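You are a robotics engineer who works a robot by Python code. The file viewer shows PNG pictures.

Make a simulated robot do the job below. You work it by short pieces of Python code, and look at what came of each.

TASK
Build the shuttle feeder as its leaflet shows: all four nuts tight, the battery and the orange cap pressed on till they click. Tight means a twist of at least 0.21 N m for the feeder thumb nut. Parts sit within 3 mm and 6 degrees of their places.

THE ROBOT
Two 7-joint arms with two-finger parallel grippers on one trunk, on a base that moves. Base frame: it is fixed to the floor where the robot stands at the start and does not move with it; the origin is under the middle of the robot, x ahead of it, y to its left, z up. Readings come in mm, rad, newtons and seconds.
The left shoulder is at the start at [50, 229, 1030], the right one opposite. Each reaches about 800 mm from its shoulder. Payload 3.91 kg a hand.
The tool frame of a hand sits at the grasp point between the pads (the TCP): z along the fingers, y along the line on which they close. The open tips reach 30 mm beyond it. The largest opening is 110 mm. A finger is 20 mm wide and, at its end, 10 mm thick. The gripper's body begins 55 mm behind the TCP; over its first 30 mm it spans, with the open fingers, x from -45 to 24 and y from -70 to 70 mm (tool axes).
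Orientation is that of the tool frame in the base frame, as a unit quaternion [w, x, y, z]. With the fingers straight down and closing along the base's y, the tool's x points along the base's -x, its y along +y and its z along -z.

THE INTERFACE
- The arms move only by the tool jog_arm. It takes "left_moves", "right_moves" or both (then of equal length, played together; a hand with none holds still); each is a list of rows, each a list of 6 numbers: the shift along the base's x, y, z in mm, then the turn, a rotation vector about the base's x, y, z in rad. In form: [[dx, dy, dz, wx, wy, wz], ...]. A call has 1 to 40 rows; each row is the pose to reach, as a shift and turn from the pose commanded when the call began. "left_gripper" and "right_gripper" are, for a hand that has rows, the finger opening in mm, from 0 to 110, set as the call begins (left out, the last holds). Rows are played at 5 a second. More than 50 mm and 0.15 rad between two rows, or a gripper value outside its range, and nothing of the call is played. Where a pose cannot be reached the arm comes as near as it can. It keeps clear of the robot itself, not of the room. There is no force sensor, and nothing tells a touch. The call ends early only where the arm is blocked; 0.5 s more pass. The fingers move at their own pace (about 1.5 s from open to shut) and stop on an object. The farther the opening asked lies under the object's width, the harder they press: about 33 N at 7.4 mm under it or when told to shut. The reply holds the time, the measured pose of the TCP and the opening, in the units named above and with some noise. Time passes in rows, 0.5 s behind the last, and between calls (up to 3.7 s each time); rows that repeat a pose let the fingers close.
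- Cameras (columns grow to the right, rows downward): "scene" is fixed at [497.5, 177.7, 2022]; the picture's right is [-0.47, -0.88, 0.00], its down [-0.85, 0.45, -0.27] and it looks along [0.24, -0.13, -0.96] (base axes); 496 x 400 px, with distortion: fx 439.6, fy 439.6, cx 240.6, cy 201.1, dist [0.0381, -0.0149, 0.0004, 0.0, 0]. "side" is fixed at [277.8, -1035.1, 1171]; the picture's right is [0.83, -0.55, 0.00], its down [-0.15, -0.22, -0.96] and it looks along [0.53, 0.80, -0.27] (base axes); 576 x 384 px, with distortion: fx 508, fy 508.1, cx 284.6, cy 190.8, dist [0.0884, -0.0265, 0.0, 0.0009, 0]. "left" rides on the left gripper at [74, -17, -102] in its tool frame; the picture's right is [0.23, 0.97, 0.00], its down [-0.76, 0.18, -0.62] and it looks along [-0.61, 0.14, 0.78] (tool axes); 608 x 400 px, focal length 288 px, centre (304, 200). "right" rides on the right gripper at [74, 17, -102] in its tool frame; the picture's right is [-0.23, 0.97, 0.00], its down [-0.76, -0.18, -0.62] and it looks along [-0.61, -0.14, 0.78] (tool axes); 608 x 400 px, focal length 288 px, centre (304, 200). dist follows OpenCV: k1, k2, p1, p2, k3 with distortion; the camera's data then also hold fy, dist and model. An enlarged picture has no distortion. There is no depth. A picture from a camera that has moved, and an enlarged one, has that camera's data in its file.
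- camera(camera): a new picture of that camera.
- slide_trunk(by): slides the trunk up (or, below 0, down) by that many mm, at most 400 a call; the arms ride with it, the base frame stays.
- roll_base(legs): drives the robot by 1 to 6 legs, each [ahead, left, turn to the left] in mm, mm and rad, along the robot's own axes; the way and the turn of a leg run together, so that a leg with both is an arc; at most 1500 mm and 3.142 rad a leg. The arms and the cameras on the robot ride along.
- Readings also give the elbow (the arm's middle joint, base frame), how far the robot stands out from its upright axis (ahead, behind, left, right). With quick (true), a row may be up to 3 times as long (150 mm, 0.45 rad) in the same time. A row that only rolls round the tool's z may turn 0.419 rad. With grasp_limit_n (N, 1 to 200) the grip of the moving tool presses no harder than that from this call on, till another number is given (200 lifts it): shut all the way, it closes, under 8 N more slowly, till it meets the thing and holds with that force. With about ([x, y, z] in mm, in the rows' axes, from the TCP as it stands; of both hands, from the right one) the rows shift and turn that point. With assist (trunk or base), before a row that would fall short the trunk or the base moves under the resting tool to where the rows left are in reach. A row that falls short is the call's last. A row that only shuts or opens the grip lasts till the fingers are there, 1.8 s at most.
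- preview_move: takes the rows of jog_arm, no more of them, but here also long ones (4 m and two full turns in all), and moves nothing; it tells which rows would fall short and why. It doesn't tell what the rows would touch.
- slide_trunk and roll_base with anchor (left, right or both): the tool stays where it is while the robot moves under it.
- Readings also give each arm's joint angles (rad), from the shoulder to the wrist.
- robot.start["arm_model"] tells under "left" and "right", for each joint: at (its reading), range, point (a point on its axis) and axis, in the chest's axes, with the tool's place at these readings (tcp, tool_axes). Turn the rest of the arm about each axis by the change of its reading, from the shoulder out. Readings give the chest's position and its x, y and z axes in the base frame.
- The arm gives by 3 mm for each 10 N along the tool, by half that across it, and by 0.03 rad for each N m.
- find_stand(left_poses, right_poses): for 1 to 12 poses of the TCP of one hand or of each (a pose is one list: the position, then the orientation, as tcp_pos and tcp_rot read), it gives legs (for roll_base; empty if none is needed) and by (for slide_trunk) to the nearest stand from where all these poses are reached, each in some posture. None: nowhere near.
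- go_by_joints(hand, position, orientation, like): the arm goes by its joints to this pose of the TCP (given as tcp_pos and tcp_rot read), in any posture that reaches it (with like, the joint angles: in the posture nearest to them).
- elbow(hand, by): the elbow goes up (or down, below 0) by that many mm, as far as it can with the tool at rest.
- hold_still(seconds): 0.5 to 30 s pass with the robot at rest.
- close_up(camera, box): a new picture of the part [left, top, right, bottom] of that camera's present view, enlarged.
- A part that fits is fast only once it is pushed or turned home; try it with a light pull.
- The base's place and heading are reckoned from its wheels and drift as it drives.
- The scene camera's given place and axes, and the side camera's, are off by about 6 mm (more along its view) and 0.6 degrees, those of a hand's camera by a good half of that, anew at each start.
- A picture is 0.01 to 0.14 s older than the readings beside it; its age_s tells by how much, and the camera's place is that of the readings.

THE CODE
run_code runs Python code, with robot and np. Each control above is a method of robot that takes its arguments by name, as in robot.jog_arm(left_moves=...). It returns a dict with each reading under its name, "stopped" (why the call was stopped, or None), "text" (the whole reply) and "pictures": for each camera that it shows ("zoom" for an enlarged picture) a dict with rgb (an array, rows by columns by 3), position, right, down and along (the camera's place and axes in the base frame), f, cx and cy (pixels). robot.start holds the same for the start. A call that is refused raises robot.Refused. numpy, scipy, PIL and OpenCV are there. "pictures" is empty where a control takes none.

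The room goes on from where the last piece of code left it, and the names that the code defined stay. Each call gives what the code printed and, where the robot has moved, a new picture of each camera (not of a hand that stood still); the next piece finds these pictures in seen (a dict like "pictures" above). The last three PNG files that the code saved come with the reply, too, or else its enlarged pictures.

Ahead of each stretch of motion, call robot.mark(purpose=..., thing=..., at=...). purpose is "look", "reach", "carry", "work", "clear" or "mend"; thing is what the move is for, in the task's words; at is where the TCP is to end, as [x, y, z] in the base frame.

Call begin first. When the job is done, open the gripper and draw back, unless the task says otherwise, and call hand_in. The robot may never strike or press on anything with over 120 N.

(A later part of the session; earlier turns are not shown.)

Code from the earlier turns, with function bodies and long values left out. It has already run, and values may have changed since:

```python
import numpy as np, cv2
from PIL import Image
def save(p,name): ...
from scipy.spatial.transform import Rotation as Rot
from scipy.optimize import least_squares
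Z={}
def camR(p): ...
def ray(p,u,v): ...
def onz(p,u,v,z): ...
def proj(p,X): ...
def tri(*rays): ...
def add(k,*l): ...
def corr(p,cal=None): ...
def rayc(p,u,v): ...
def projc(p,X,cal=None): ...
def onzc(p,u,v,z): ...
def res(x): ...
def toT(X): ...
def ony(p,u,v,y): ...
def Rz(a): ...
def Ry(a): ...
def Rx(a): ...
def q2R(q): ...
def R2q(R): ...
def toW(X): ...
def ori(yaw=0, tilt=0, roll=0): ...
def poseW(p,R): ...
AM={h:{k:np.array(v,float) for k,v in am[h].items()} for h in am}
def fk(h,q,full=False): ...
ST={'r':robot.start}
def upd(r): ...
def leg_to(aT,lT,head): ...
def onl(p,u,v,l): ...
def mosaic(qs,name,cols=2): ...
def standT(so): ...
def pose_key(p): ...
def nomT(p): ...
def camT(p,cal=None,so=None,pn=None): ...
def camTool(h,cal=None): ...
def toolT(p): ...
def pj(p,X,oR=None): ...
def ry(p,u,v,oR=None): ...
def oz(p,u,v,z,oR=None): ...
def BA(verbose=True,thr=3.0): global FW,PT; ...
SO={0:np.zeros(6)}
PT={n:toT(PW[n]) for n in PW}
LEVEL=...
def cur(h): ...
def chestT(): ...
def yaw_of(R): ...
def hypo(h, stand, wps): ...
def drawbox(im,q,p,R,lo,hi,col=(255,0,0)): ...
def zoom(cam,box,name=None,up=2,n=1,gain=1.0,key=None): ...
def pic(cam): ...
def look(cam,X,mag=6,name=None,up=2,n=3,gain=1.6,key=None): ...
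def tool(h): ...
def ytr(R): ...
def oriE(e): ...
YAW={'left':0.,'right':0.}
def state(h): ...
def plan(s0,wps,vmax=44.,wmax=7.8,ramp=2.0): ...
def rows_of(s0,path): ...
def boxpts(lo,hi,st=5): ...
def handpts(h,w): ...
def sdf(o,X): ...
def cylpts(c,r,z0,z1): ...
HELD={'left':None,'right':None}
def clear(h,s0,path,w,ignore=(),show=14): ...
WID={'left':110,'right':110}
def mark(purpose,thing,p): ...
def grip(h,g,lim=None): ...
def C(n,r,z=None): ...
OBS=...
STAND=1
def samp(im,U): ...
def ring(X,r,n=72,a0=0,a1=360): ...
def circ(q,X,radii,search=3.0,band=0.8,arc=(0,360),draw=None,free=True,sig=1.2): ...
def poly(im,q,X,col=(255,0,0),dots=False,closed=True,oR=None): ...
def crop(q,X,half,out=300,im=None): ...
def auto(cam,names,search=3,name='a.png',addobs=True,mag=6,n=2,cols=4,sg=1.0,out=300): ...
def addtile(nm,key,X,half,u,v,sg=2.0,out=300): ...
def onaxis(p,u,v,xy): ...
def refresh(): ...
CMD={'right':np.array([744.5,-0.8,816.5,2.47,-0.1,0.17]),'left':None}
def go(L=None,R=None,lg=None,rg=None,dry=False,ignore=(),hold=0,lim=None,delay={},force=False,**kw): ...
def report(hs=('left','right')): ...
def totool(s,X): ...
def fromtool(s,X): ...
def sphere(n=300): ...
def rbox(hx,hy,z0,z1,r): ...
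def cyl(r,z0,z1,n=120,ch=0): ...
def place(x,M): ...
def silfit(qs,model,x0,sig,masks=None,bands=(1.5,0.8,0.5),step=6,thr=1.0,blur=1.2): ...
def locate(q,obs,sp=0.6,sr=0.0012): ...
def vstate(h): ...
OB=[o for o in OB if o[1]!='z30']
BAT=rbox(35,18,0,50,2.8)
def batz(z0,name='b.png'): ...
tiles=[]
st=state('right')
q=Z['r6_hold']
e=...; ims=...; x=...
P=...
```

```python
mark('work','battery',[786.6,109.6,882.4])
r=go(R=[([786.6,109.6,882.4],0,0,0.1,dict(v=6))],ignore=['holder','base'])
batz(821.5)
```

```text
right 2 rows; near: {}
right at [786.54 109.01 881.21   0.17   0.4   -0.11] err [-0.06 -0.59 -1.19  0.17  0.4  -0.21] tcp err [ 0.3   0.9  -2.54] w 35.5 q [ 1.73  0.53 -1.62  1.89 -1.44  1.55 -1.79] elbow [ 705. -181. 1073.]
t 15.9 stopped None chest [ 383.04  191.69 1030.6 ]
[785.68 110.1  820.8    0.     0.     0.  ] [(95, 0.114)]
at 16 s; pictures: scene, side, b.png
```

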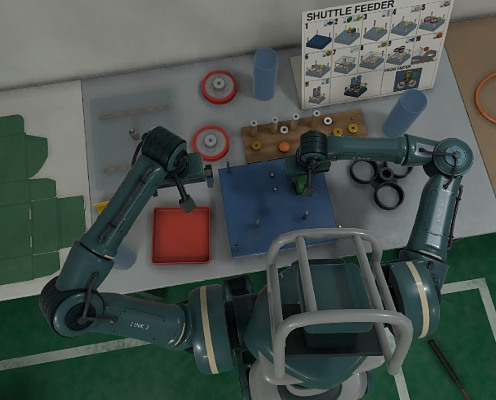

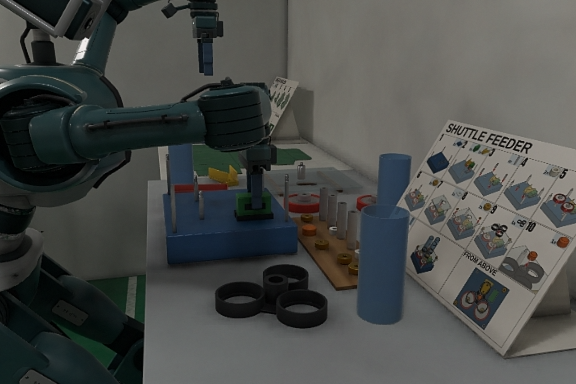

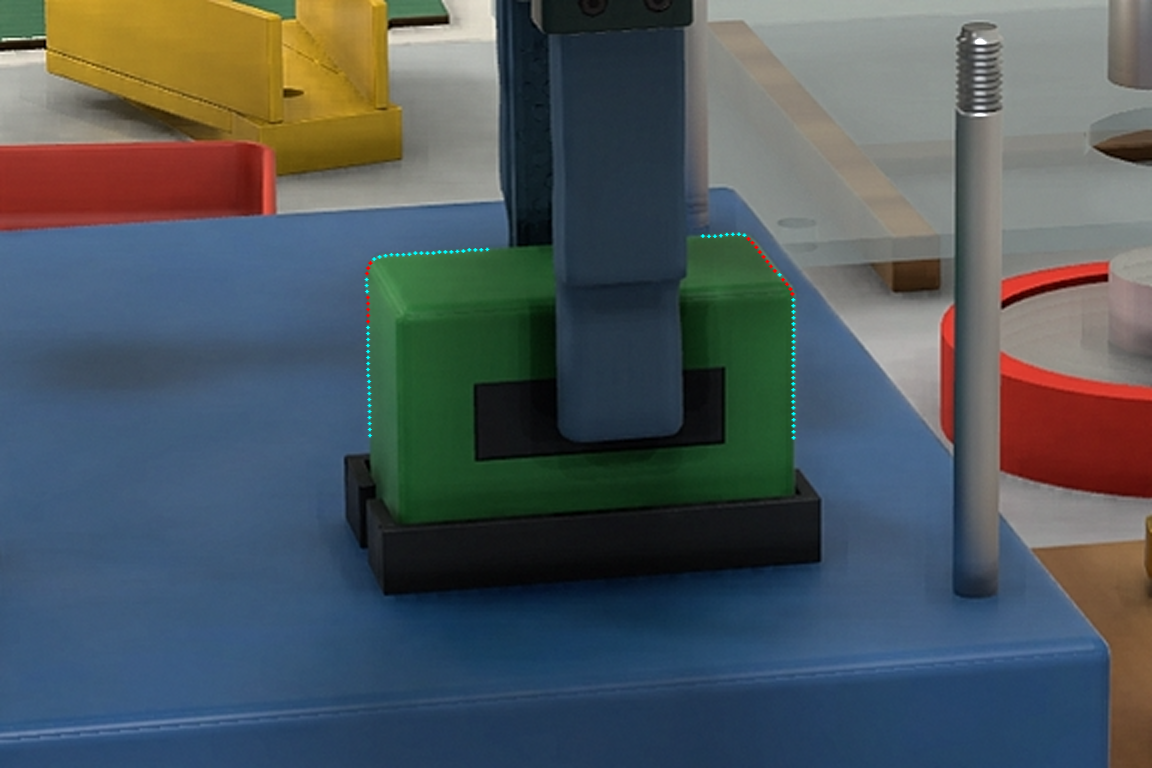

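```python
HELD['right']=None;OBS['battery']=('b',785.7,109.9,35,18,870.8,0);refresh()
mark('clear','battery',[977,26,890])
WID['right']=46
r=go(R=[([786.6,109.6,965],0,dict(r=35)),([900,45,975],0,dict(r=40)),([977,26,935],0,dict(r=25)),([977,26,890],0)],rg=46,delay={'right':2})
def ik(h,p,R,q0,chest=None,wq=0.02):
    c=np.array(chest if chest is not None else CHEST); lo,hi=AM[h]['range'].T
    def f(q):
        P,Rt=fk(h,q); return np.r_[(P+c-p),Rot.from_matrix(Rt@R.T).as_rotvec()*200,(q-q0)*wq]
    s=least_squares(f,np.clip(q0,lo+1e-3,hi-1e-3),bounds=(lo,hi)); return s.x,np.linalg.norm(s.fun[:6])
CHEST=np.array([377.2,191,1030])
q0=np.array(ST['r']['left_joint angles'])
for seed in ([1.9,0.6,-1.4,1.8,-1.2,1.8,-1.7],[1.9,0.6,1.4,1.8,1.2,1.8,1.7],[1.9,0.6,-1.4,1.8,1.9,-1.8,1.4],[1.9,0.6,1.4,1.8,-1.9,-1.8,-1.4],[1.9,0.6,-1.4,1.8,1.9,-1.8,-1.4]):
    q,e=ik('left',np.array([812,608,1060]),ori(-75),np.array(seed)); P,Rt,pts,ax=fk('left',q,True); print(q,e,pts[3]+CHEST)
```

```text
right 12 rows; near: {'finger/battery': (4.7, 0.0)}
right at [976.42  25.35 890.04   0.1   -0.22   0.05] err [-0.58 -0.65  0.04  0.1  -0.22  0.05] tcp err [-0.97 -0.1  -0.27] w 45.5 q [ 1.68  0.37 -1.62  0.99 -1.48  1.63 -2.52] elbow [ 727. -132. 1061.]
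t 19.1 stopped None chest [ 382.64  191.34 1030.  ]
[ 1.94  1.15 -1.34  1.91 -1.36  2.01 -3.  ] 166.89131014646708 [ 559.73  695.27 1086.25]
[ 2.07 -0.31  1.54  1.46  1.11  1.8   0.63] 2.548057846704268e-06 [ 691.48  343.23 1174.09]
[ 2.2   1.11 -1.73  1.46  1.81 -2.01 -0.93] 7.74062457301968e-06 [ 553.95  689.32 1118.88]
[ 2.06 -0.31  1.53  1.46 -2.02 -1.8  -2.52] 2.686047073605127e-06 [ 692.51  343.25 1172.2 ]
[ 2.2   1.11 -1.73  1.46  1.81 -2.01 -0.93] 2.592468114130481e-06 [ 553.95  689.32 1118.88]
at 19 s; pictures: scene, right, side
```

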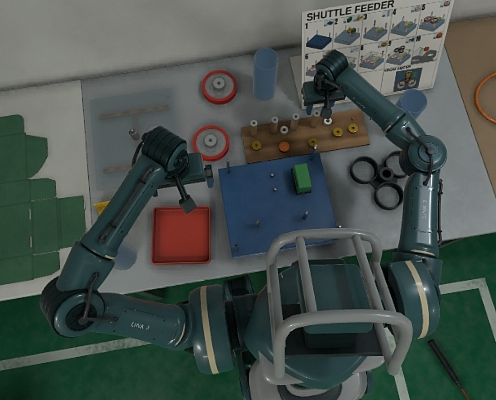

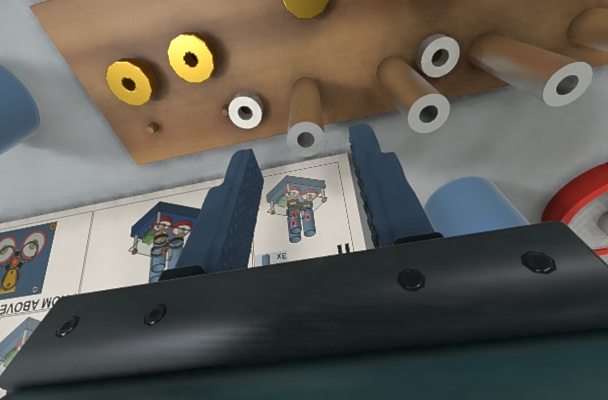

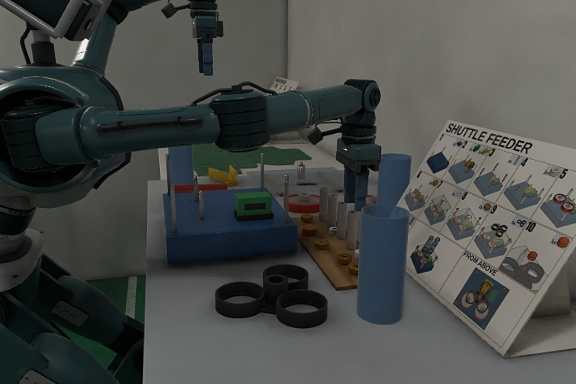

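```python
r1=auto('right',['S2','S3','S4','B1','B2','N3','N4'],search=2,name=None,sg=2.0); s=BA(); refresh()
for zt in (1060,1020):
  for seed in ([2.2,0.9,-1.4,1.5,2.0,-1.8,-0.9],[2.3,1.0,-1.2,1.5,2.2,-1.7,-0.9]):
    q,e=ik('left',np.array([812,608,zt]),ori(-75),np.array(seed)); print(zt,q,e)
    for t in np.linspace(0,1,6):
        P,Rt,pts,ax=fk('left',q0+(q-q0)*t,True); print('   ',(P+CHEST).round(),Rt[:,2],(pts[3]+CHEST).round())
for n in ['ch1','ch2','ch3','ch4','chB','chS']: print(n,PT[n])
look('left',[802,650,780],5,'a.png',2,3,1.6,'l1_ch');look('side',[802,650,780],6,'b.png',2,3,1.8,'si_ch1');
```

```text
right S2 z35 d [0.25 1.15] r [10.04  4.59] e 0.011
right S3 z36 d [0.16 0.84] r [10.04  4.59] e 0.010
right S4 z37 d [0.06 0.52] r [10.02  4.59] e 0.009
right B1 z38 d [0.08 0.82] r [12.03  5.57] e 0.012
right B2 z39 d [-0.1   0.49] r [12.02  5.56] e 0.013
right N3 z40 d [-0.27  0.38] r [13.94  5.05] e 0.057
right N4 z41 d [-0.27  0.31] r [13.97  4.38] e 0.084
scene [-2.07 -2.4   7.69] [-0.06 -0.63  0.34]
side [ 0.19  4.21 -2.43] [-0.31 -0.36 -0.47]
left [ 0.11 -0.32  2.29] [-0.14  0.02  0.27]
right [ 0.57 -0.52 10.04] [ 0.29 -0.12  0.02]
stand 0 [-5.71 -0.29  0.1 ] [ 0.    0.   -0.04]
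stand 1 [-5.72 -0.67 -0.08] [ 0.03 -0.   -0.04]
pose noise rms [0.24 0.26 0.2 ] [0.02 0.01 0.03] fw 9.607508699818862 rms 0.516394044823225
1060 [ 2.2   1.11 -1.73  1.46  1.81 -2.01 -0.93] 1.400566803718572e-06
    [ 727.  417. 1133.] [ 0. -0. -1.] [ 501.  608. 1266.]
    [ 699.  583. 1155.] [ 0.18 -0.11 -0.98] [ 402.  671. 1211.]
    [ 677.  677. 1096.] [ 0.24 -0.3  -0.93] [ 375.  713. 1117.]
    [ 714.  681. 1026.] [ 0.16 -0.43 -0.89] [ 423.  730. 1048.]
    [ 774.  636. 1011.] [ 0.03 -0.35 -0.94] [ 503.  721. 1048.]
    [ 812.  608. 1060.] [-0. -0. -1.] [ 554.  689. 1119.]
1060 [ 2.2   1.11 -1.73  1.46  1.81 -2.01 -0.93] 1.9441532864284357e-06
    [ 727.  417. 1133.] [ 0. -0. -1.] [ 501.  608. 1266.]
    [ 699.  583. 1155.] [ 0.18 -0.11 -0.98] [ 402.  671. 1211.]
    [ 677.  677. 1096.] [ 0.24 -0.3  -0.93] [ 375.  713. 1117.]
    [ 714.  681. 1026.] [ 0.16 -0.43 -0.89] [ 423.  730. 1048.]
    [ 774.  636. 1011.] [ 0.03 -0.35 -0.94] [ 503.  721. 1048.]
    [ 812.  608. 1060.] [-0. -0. -1.] [ 554.  689. 1119.]
1020 [ 2.05  1.17 -1.63  1.55  1.76 -1.96 -0.91] 6.032705742292978e-07
    [ 727.  417. 1133.] [ 0. -0. -1.] [ 501.  608. 1266.]
    [ 703.  577. 1151.] [ 0.17 -0.08 -0.98] [ 407.  669. 1215.]
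    [ 680.  672. 1093.] [ 0.22 -0.24 -0.95] [ 375.  711. 1127.]
    [ 709.  682. 1019.] [ 0.16 -0.36 -0.92] [ 414.  729. 1054.]
    [767. 642. 990.] [ 0.04 -0.31 -0.95] [ 489.  724. 1040.]
    [ 812.  608. 1020.] [-0. -0. -1.] [ 550.  698. 1093.]
1020 [ 2.03  1.17 -1.6   1.55  1.75 -1.97 -0.9 ] 9.084734729534142e-07
    [ 727.  417. 1133.] [ 0. -0. -1.] [ 501.  608. 1266.]
    [ 703.  577. 1151.] [ 0.17 -0.08 -0.98] [ 407.  669. 1215.]
    [ 680.  671. 1093.] [ 0.22 -0.24 -0.95] [ 376.  711. 1127.]
    [ 709.  683. 1020.] [ 0.16 -0.36 -0.92] [ 414.  729. 1054.]
    [766. 643. 991.] [ 0.04 -0.3  -0.95] [ 489.  724. 1039.]
    [ 812.  608. 1020.] [-0. -0. -1.] [ 551.  698. 1091.]
ch1 [823.57 706.34 798.5 ]
ch2 [754.06 687.32 798.52]
ch3 [800.76 597.12 798.77]
ch4 [828.72 604.56 799.77]
chB [795.3  669.5  772.27]
chS [806.84 627.23 771.68]
at 19 s; pictures: a.png, b.png
```

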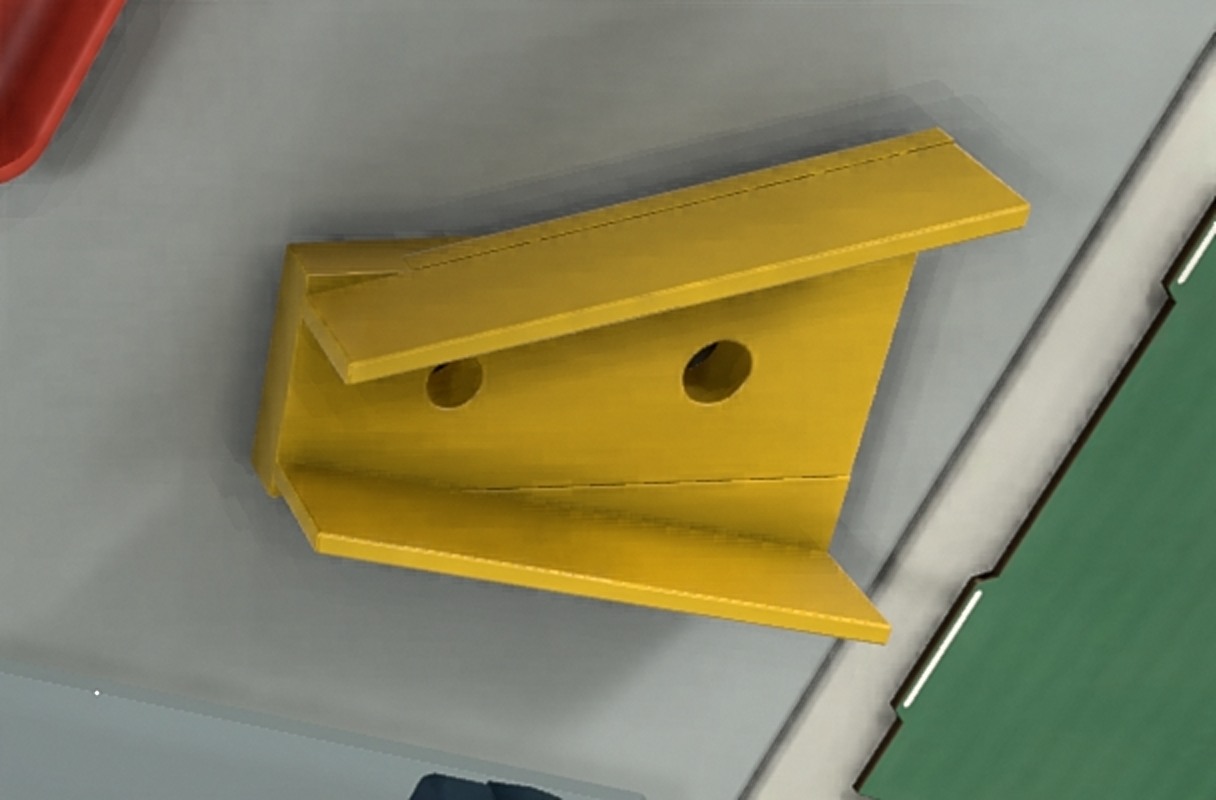

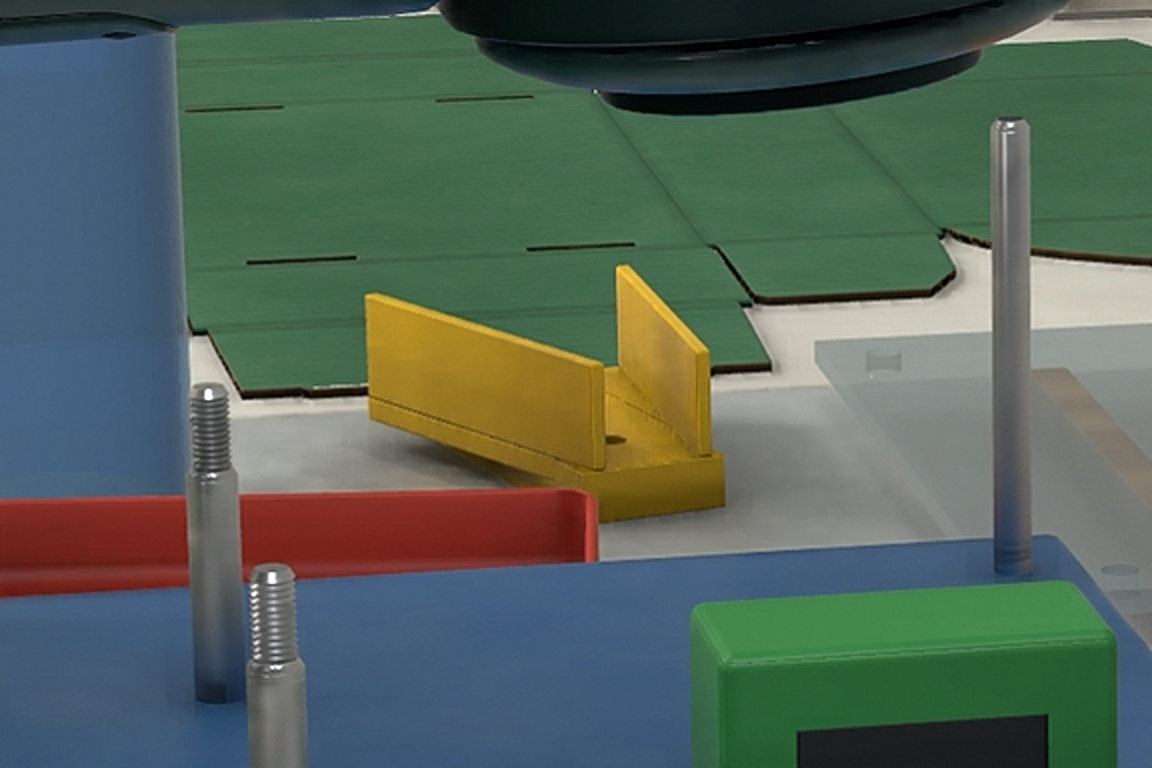

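```python
OB=[o for o in OB if o[1] not in('z40','z41')]
A=Z['l1_ch'];B=Z['si_ch1']
for nm,r_ in (('chB',5.5),('chS',4.5)):
    c,rr,e,uv=circ(A,PT[nm],[r_],2,arc=(0,360) if nm=='chB' else (-110,110));print(nm,c,rr,e,uv); OB.append((nm,'l1_ch',uv[0],uv[1],1.5))
    q=look('scene',PT[nm],6,None,2,3,1.5,'sc2_'+nm); c,rr,e,uv=circ(q,PT[nm],[r_],2);print(nm,c,rr,e)
add('ch1',('l1_ch',887,634),('si_ch1',622,266));add('ch2',('l1_ch',1028,215),('si_ch1',371,295));add('ch3',('l1_ch',348,374),('si_ch1',599,363));add('ch4',('l1_ch',317,543),('si_ch1',703,350))
add('ch5',('l1_ch',306,274),('si_ch1',580,471))
LEVEL+= [(['chB','chS'],.3),(['ch1','ch2','ch3','ch4'],.3),(['HcFR','HcFL','HcBR','HcBL'],.2)]
s=BA(verbose=False)
ex=PT['chB']-PT['chS']; print(np.linalg.norm(ex),np.degrees(np.arctan2(ex[1],ex[0]))); cy=np.degrees(np.arctan2(ex[1],ex[0]))
def inch(X): return (np.array(X)-PT['chS'])@Rz(cy)
print(PT['chS'],PT['chB'])
for n in ['ch1','ch2','ch3','ch4','ch5']: print(n,inch(PT[n]))
print('foot',inch(oz(A,288,245,757)),inch(oz(A,252,455,757)),'seam',inch(oz(A,470,490,PT['chS'][2])),inch(oz(A,848,477,PT['chS'][2])),'flare',inch(oz(A,405,271,PT['chS'][2])))
print(onaxis(B,724,454,PT['chS']+Rz(cy)@[-26,-21,0]),onaxis(B,724,506,PT['chS']+Rz(cy)@[-26,-21,0]))
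```

```text
chB [795.33 669.77 772.27] [5.55] 0.04596153925394991 [716.73 371.42]
chB [795.89 671.4  772.27] [5.49] 0.19899099257902034
chS [807.05 627.68 771.68] [4.6] 0.027138626614823913 [454.03 381.39]
chS [808.82 628.22 771.68] [4.28] 0.12330822681154086
43.984807436496325 105.03479249420288
[807.05 627.38 771.44] [795.64 669.86 771.47]
ch1 [ 71.75 -35.88  27.34]
ch2 [71.71 35.9  27.38]
ch3 [-27.66  13.95  27.45]
ch4 [-27.56 -15.22  27.7 ]
ch5 [-28.26  19.67   0.34]
foot [-27.32  18.8  -14.44] [-27.38 -19.15 -14.44] seam [  6.82 -20.22   0.  ] [ 71.71 -20.22   0.  ] flare [-11.92  19.41   0.  ]
[834.13 607.71 770.69] [833.88 607.75 756.88]
at 19 s; pictures: 520_zoom.png, 521_zoom.png, 522_zoom.png
```

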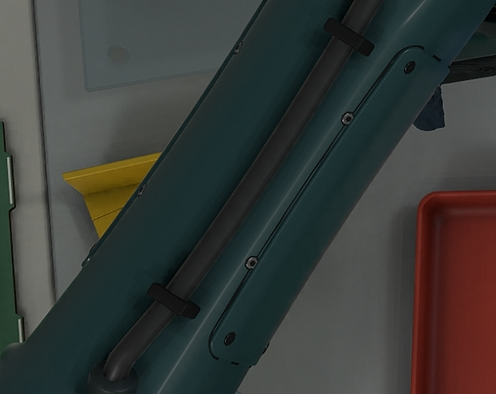

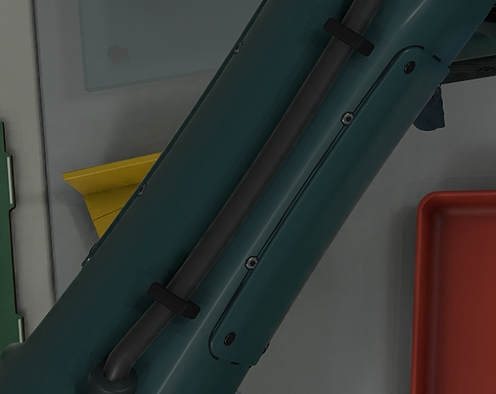

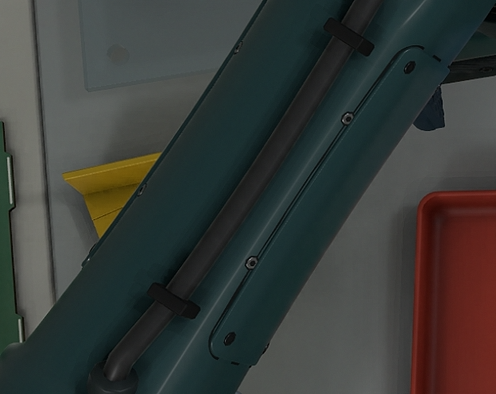

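```python
def ik2(h,p,R,q0,lim6=1.85):
    lo,hi=AM[h]['range'].T
    def f(q):
        P,Rt=fk(h,q); return np.r_[(P+CHEST-p),Rot.from_matrix(Rt@R.T).as_rotvec()*200,(q-q0)*0.05,max(abs(q[5])-lim6,0)*20]
    s=least_squares(f,np.clip(q0,lo+1e-3,hi-1e-3),bounds=(lo,hi)); return s.x,np.linalg.norm(s.fun[:6])
G=PT['chS']+Rz(cy)@[-21.5,0,0]; print(G)
q,e=ik2('left',np.array([G[0],G[1],1050]),ori(cy-180),np.array([2.3,1.0,-1.2,1.5,2.2,-1.7,-0.9]));print(q,e)
low=min(((fk('left',q0+(q-q0)*t)[1]@np.array([[0,70,30],[0,-70,30]]).T).T+fk('left',q0+(q-q0)*t)[0]+CHEST)[:,2].min() for t in np.linspace(0,1,21));print(low)
assert low>945 and e<1
def poseRep(p,R):
    Rs,ts=standT(SO[STAND]); return poseW(Rs.T@(np.array(p,float)-ts),Rs.T@R)
pw=poseRep([G[0],G[1],1050],ori(cy-180))
mark('reach','chute',[G[0],G[1],840])
r=upd(robot.go_by_joints(hand='left',position=pw[:3],orientation=pw[3:],like=[float(v) for v in q]));print(r['text'])
YAW['left']=cy-180;CMD['left']=np.array([G[0],G[1],1050,cy-180,0,0]);report(['left'])
assert r['stopped'] is None and np.abs(state('left')-CMD['left']).max()<3
r=go(L=[([G[0],G[1],838],cy-180)],lg=54)
look('left',PT['chS']+[-5,18,0],2,'a.png',2,3,1.6,'l2_ch');
```

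```text
[812.63 606.62 771.44]
[ 2.47  1.08 -2.14  1.48  1.94 -1.85 -0.97] 2.77543078741382e-05
943.294569240717
Traceback (most recent call last):
  File "code46", line 9, in <module>
    assert low>945 and e<1
           ^^^^^^^^^^^^^^^
AssertionError
at 19 s; pictures: none, as the robot has not moved
```

```python
zt=1075
q,e=ik2('left',np.array([G[0],G[1],zt]),ori(cy-180),np.array([2.3,1.0,-1.2,1.5,2.2,-1.7,-0.9]),1.9);print(q,e)
HP=np.vstack(list(handpts('left',110).values()))
cl=min(sdf(OBS['T1'],HP@fk('left',q0+(q-q0)*t)[1].T+fk('left',q0+(q-q0)*t)[0]+CHEST).min() for t in np.linspace(0,1,41));print(cl)
assert cl>35 and e<1
def poseRep(p,R):
    Rs,ts=standT(SO[STAND]); return poseW(Rs.T@(np.array(p,float)-ts),Rs.T@R)
pw=poseRep([G[0],G[1],zt],ori(cy-180))
mark('reach','chute',[G[0],G[1],838])
r=upd(robot.go_by_joints(hand='left',position=pw[:3],orientation=pw[3:],like=[float(v) for v in q]));print(r['text'])
YAW['left']=cy-180;CMD['left']=np.array([G[0],G[1],zt,cy-180,0,0]);report(['left'])
assert r['stopped'] is None and np.abs(state('left')-CMD['left']).max()<3
r=go(L=[([G[0],G[1],838],cy-180)],lg=54)
look('left',PT['chS']+[-5,18,0],2,'a.png',2,3,1.6,'l2_ch');
```

```text
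[ 2.49  1.04 -2.12  1.42  1.96 -1.9  -0.99] 2.858806793572313e-05
70.46491757854646
time: 24.6
left_tcp_pos: [970.7, 311.5, 1075.4]
left_tcp_rot: [0.001, 0.73, 0.683, 0.0]
left_width: 109.9
left_joint angles: [2.423, 1.049, -2.016, 1.412, 1.923, -1.937, -0.976]
left_elbow: [740.0, 467.2, 1151.4]
right_tcp_pos: [938.2, -291.2, 890.2]
right_tcp_rot: [-0.001, 0.163, 0.987, 0.0]
right_width: 45.5
right_joint angles: [1.695, 0.372, -1.637, 0.988, -1.463, 1.62, -2.525]
right_elbow: [648.4, -357.5, 1063.7]
trunk travel left (down, up): [-250.0, 253.0]
robot x, y, heading: [423.3, 58.1, -0.324]
stands out: [648.0, 295.0, 553.0, 387.0]
chest position: [424.0, 58.3, 1028.0]
chest axes: [[0.9472, -0.3206, 0.0001], [0.3206, 0.9472, 0.0001], [-0.0001, -0.0001, 1.0]]
left at [ 813.8   607.08 1074.26  -74.97   -0.01    0.15] err [ 1.17  0.47 -0.74 -0.   -0.01  0.15] tcp err [0.36 0.42 0.5 ] w 109.9 q [ 2.42  1.05 -2.02  1.41  1.92 -1.94 -0.98] elbow [ 550.  681. 1151.]
t 24.6 stopped None chest [ 382.54  191.94 1028.  ]
left 8 rows; near: {'finger/chute': (9.0, 8.0)}
left at [813.63 606.78 836.73 -75.05  -0.11   0.14] err [ 1.    0.16 -1.27 -0.09 -0.11  0.14] tcp err [ 0.6   0.51 -1.4 ] w 54.4 q [ 2.04  1.24 -2.16  1.72  1.7  -1.42 -0.89] elbow [ 537.  710. 1070.]
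t 26.6 stopped None chest [ 382.5   192.03 1027.9 ]
at 27 s; pictures: scene, left, side, a.png
```

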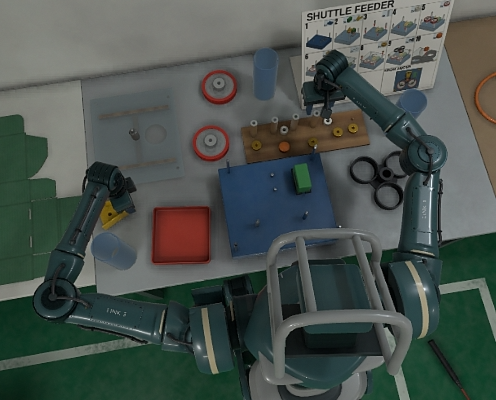

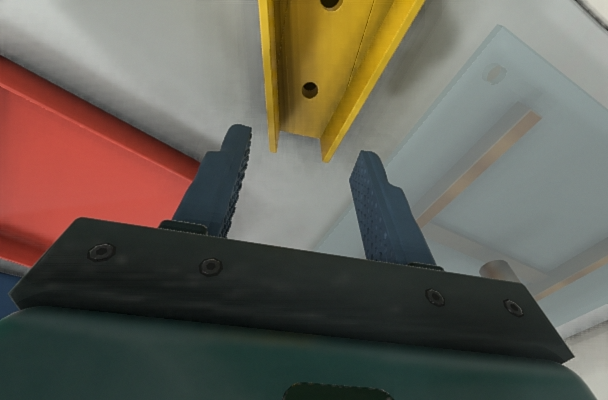

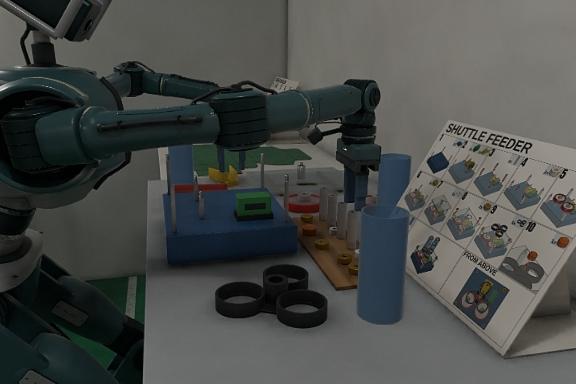

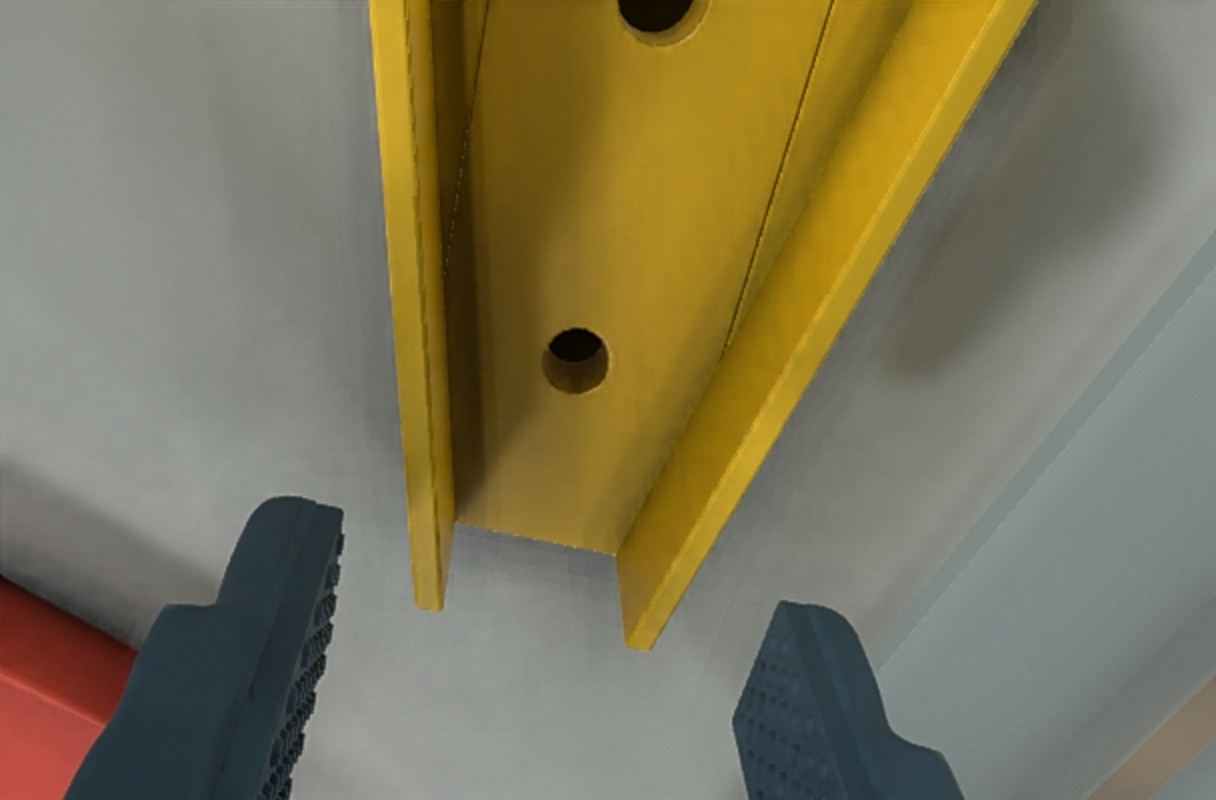

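```python
q=look('left',PT['chS'],6,None,2,3,1.6,'l2_chS');c,rr,e,uv=circ(q,PT['chS'],[4.5],2);print(c-PT['chS'],rr,e);OB.append(('chS','l2_chS',uv[0],uv[1],2.0))
q=look('left',PT['chB'],6,None,2,3,1.6,'l2_chB');c,rr,e,uv=circ(q,PT['chB'],[5.5],1.5,arc=(-160,10),free=False);print(c-PT['chB'],rr,e);OB.append(('chB','l2_chB',uv[0],uv[1],3.0))
add('ch3',('l2_ch',429,610));add('ch4',('l2_ch',638,649))
s=BA();st=state('left');print(st)
ex=PT['chB']-PT['chS'];cy=np.degrees(np.arctan2(ex[1],ex[0]));G=PT['chS']+Rz(cy)@[-21.5,0,0];print(G,cy-180)
b=(st-CMD['left'])*0.8
tg=np.r_[G[:2],G[2]-14+2.7+30]-b[:3];print(tg)
assert np.abs(b).max()<3
mark('reach','chute',tg)
r=go(L=[(tg,cy-180,dict(v=22))],ignore=['chute'])
look('left',PT['chS']+[-5,18,0],1.7,'a.png',2,3,1.6,'l3_ch');look('side',[812,606,775],6,'b.png',2,2,1.8);
```

```text
[0.1  0.23 0.  ] [4.56] 0.04466127815046317
[0.01 0.11 0.  ] [5.5] 0.032349852595927826
scene [-2.19 -2.34  7.56] [-0.06 -0.62  0.34]
side [ 0.26  4.34 -2.71] [-0.3  -0.37 -0.46]
left [ 0.15 -0.3   2.29] [-0.13  0.    0.26]
right [ 0.58 -0.51 10.02] [ 0.29 -0.12  0.01]
stand 0 [-5.81 -0.34  0.12] [ 0.01  0.   -0.05]
stand 1 [-5.73 -0.75 -0.09] [ 0.03 -0.   -0.06]
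pose noise rms [0.22 0.22 0.17] [0.02 0.01 0.02] fw 9.608160827332876 rms 0.5231743532229074
  bad ('HcFR', 'si_hold') [-1.49  4.75]
[813.69 606.78 836.84 -75.06  -0.12   0.14]
[812.9  606.71 770.91] -74.83817476989879
[812.06 606.58 790.55]
left 4 rows; near: {'finger/table': (3.5, 4.0)}
left at [813.1  607.08 790.18 -75.    -0.04   0.14] err [ 1.04  0.5  -0.37 -0.16 -0.04  0.14] tcp err [-0.5  -0.67 -0.  ] w 54.4 q [ 1.93  1.24 -2.18  1.71  1.65 -1.3  -0.88] elbow [ 545.  708. 1062.]
t 27.8 stopped None chest [ 382.6   192.06 1027.9 ]
at 28 s; pictures: scene, left, side, a.png, b.png
```

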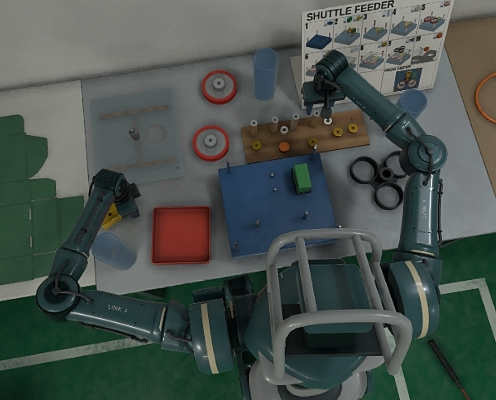

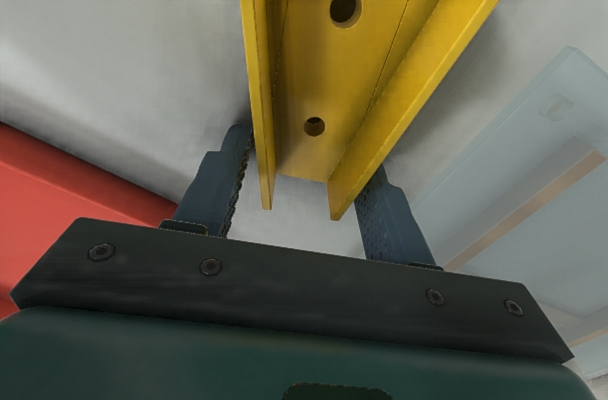

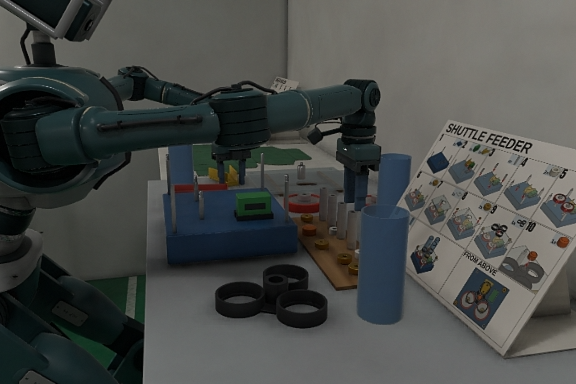

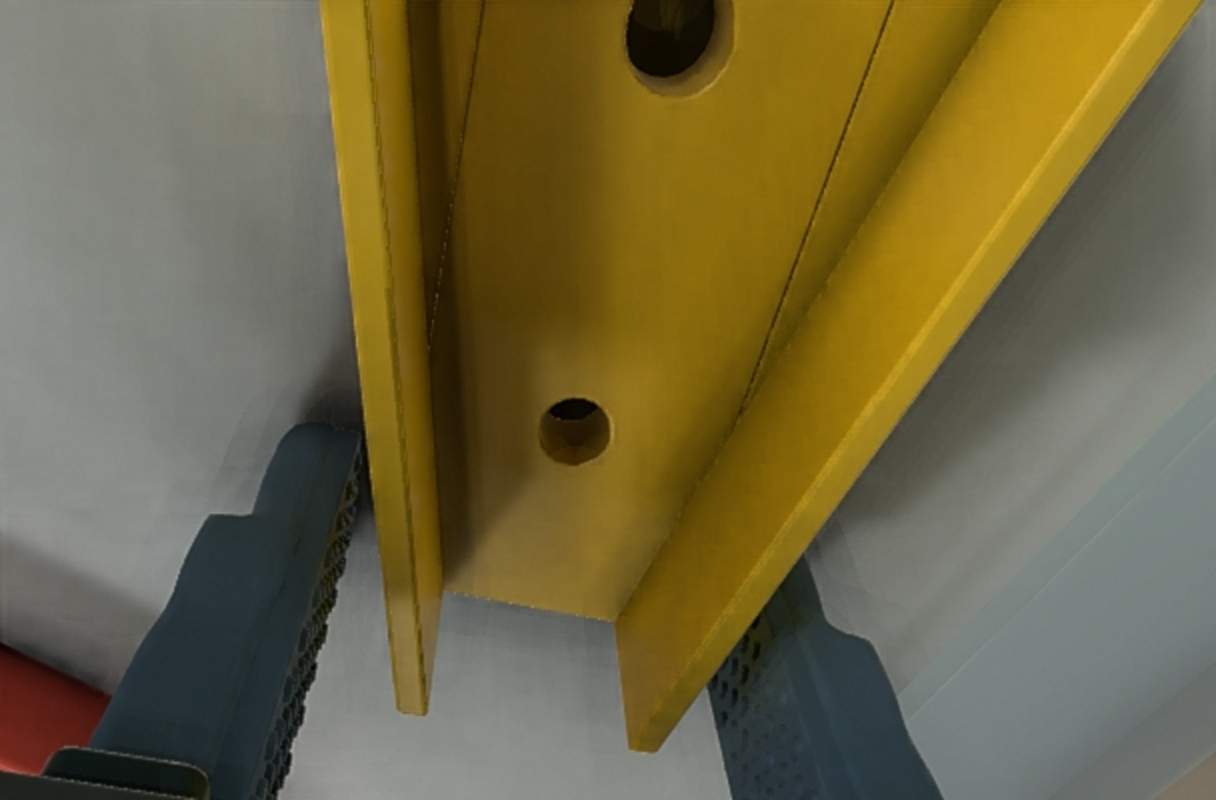

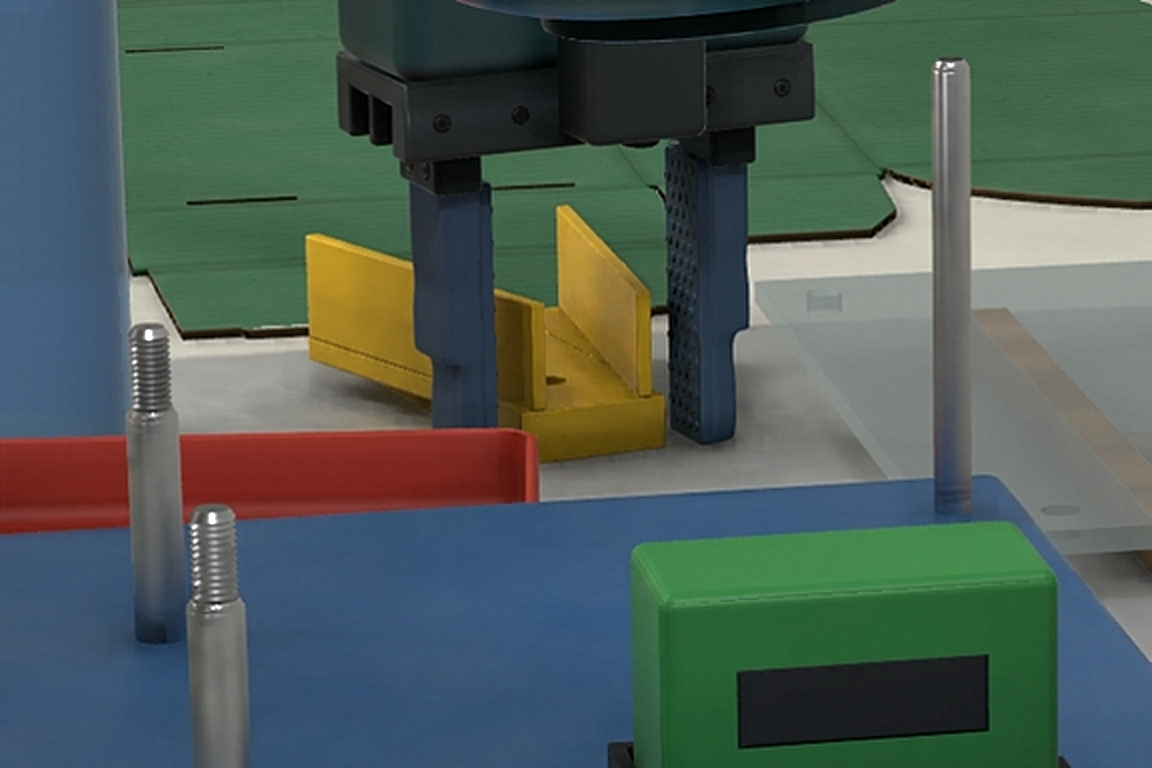

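```python
q=look('left',PT['chS'],6,None,2,3,1.6,'l3_chS');c,rr,e,uv=circ(q,PT['chS'],[4.5],2);print(c-PT['chS'],rr,e);OB.append(('chS','l3_chS',uv[0],uv[1],2.0))
q=look('left',PT['chB'],6,None,2,3,1.6,'l3_chB');c,rr,e,uv=circ(q,PT['chB'],[5.5],1.5,arc=(-200,50),free=False);print(c-PT['chB'],rr,e);OB.append(('chB','l3_chB',uv[0],uv[1],3.0))
add('ch3',('l3_ch',411,714));add('ch4',('l3_ch',643,750))
s=BA(False);st=state('left');hS=totool(st,PT['chS']);hB=totool(st,PT['chB']);print(hS,hB,PT['P1t'],PT['P2t'])
mark('carry','chute',[750.3,188,868])
grip('left',0)
HELD['left']=np.vstack([boxpts((-6.5,-20,hS[2]),(93.5,20,hS[2]+14),6),boxpts((45,-38,hS[2]-28),(93.5,38,hS[2]+4),6)]); del OBS['chute']
tg=np.array([PT['P1t'][0]-hS[0],PT['P1t'][1],PT['P1t'][2]+2.5+14+hS[2]])-[0.6,0,-0.5];print(tg)
r=go(L=[([812,606,870],-75,dict(r=40)),([775,420,975],-120,dict(r=60)),([tg[0],215,965],-177,dict(r=35)),([tg[0],tg[1],900],-180,dict(r=10)),(tg,-180,dict(v=18))],ignore=['table'])
look('left',PT['P1t']+[5,0,15],1.3,'a.png',2,3,1.6,'l4_ch');look('side',[790,188,845],6,'b.png',2,3,1.8,'si_ch4');
```

```text
[0.67 0.07 0.  ] [4.6] 0.045209059933716204
[0.59 0.12 0.  ] [5.5] 0.05735027532718284
[21.14  0.21 19.17] [65.2   0.06 19.19] [771.91 188.18 833.14] [815.95 188.14 833.33]
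width 39.4 t 28.6 None
[750.17 188.18 869.31]
left 20 rows; near: {'held/P1': (3.0, 20.0), 'held/P2': (2.8, 20.0)}
left at [ 749.88  189.31  868.39 -180.08    0.14   -0.01] err [-0.3   1.13 -0.92 -0.08  0.14 -0.01] tcp err [-0.87  0.2  -0.6 ] w 39.4 q [ 1.89  0.26 -1.81  1.85  1.84 -1.34 -1.62] elbow [ 724.  480. 1118.]
t 33.0 stopped None chest [ 382.54  190.99 1028.9 ]
at 33 s; pictures: scene, left, side, a.png, b.png
```

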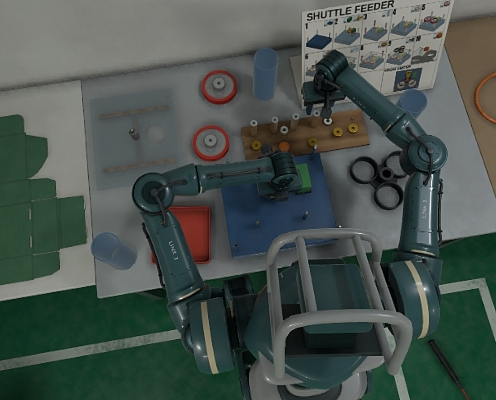

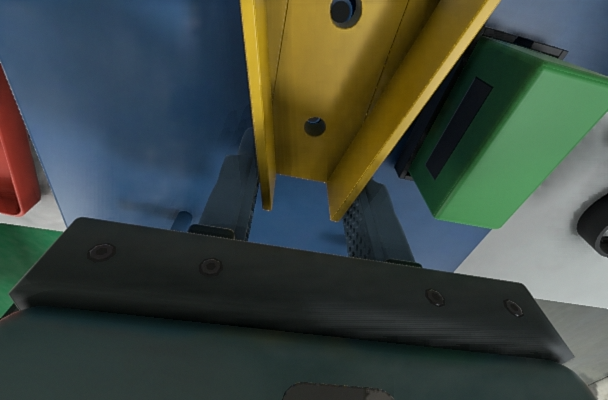

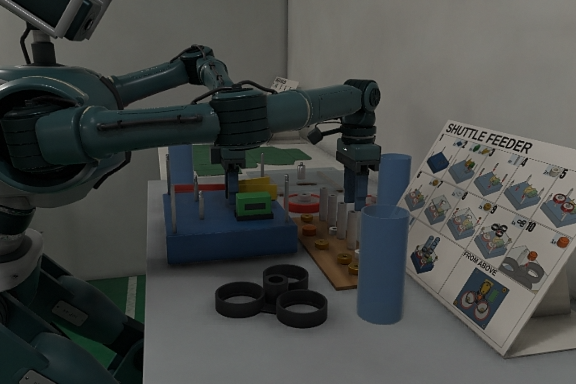

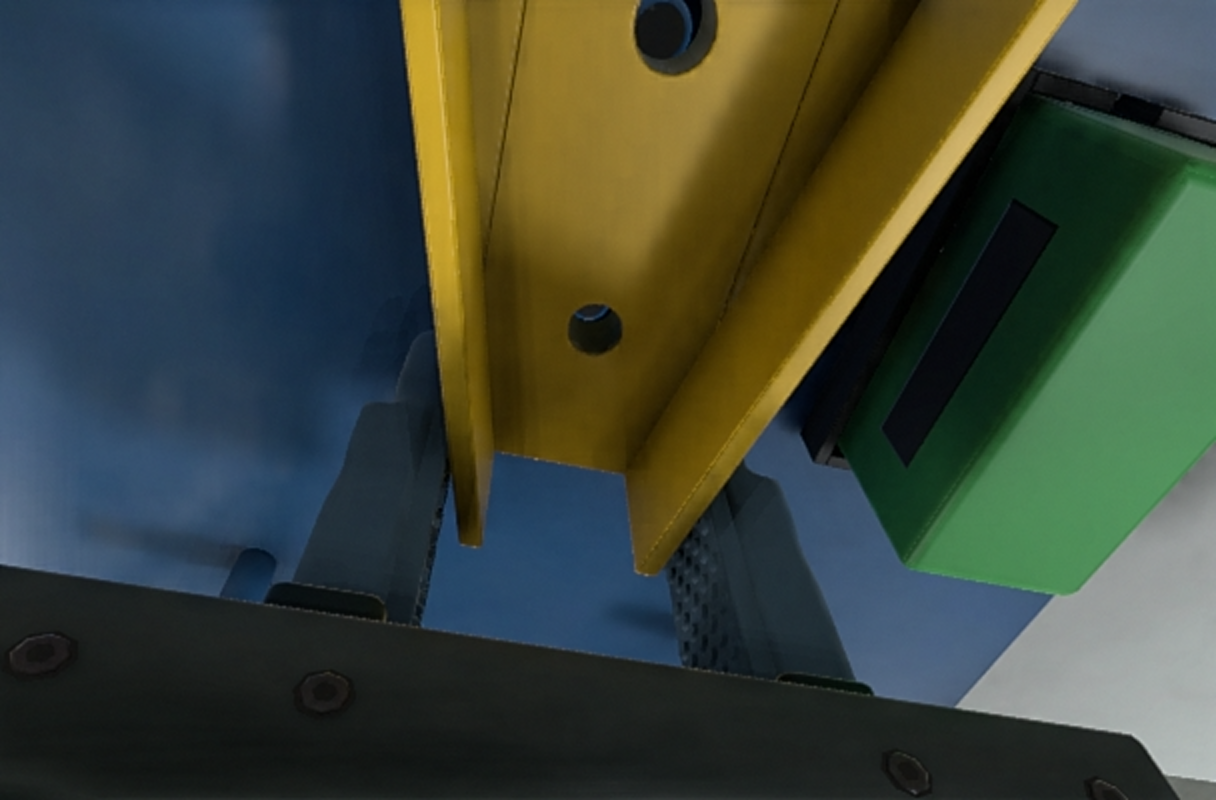

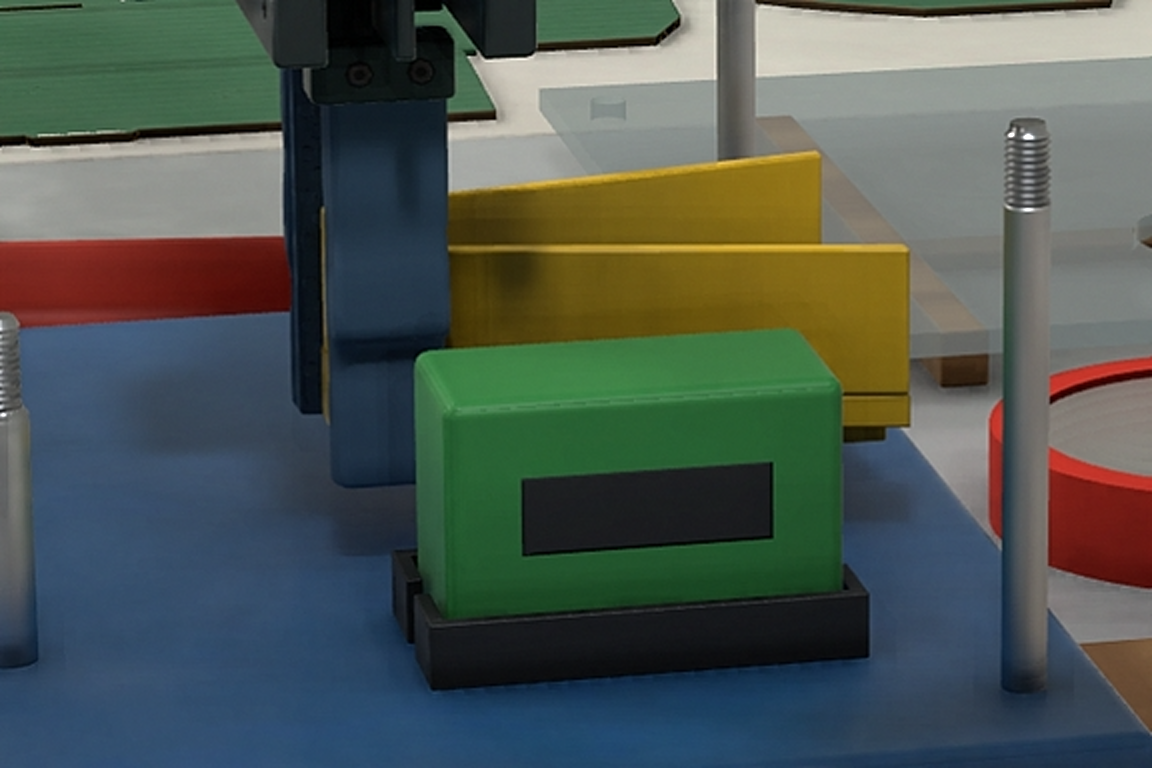

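```python
st=state('left');cS=fromtool(st,hS);cB=fromtool(st,hB)
qS=look('left',cS-[0,0,7],6,None,2,4,3.0,'l4_S');qB=look('left',cB-[0,0,7],6,None,2,4,3.0,'l4_B')
cS,rr,e,uv=circ(qS,cS,[4.55],1.5);print('small hole',cS,rr,e,totool(st,cS))
cB,rr,e,uv=circ(qB,cB,[5.55],1.5,arc=(60,300),free=False);print('big hole',cB,rr,e,totool(st,cB))
tiles=[]
for q,c,P,r0,r1 in((qS,cS,PT['P1t'],4.5,3),(qB,cB,PT['P2t'],5.5,4)):
    t=crop(q,c-[0,0,7],9,600);T0=t['rgb'].copy()
    poly(t['rgb'],t,ring(c,r0,24),dots=True);poly(t['rgb'],t,ring(c-[0,0,14],r0,24),(255,255,0),dots=True);poly(t['rgb'],t,ring(P,r1,24),(0,255,0),dots=True);tiles+=[t]
mosaic(tiles,'a.png',2)
c2,rr,e,uv=circ(qB,PT['P2t'],[3.9],1.5,arc=(60,300));print('P2',c2,rr,e)
look('left',[786,128,850],3,'b.png',2,3,3.0,'l4_bat');
```

```text
small hole [770.92 188.99 849.17] [4.56] 0.026490879690966196 [21.09  0.29 19.17]
big hole [815.15 189.01 849.05] [5.61] 0.02574251261655469 [65.32  0.21 19.19]
P2 [814.44 188.96 833.33] [4.18] 0.1048687037477535
at 33 s; pictures: a.png, b.png
```

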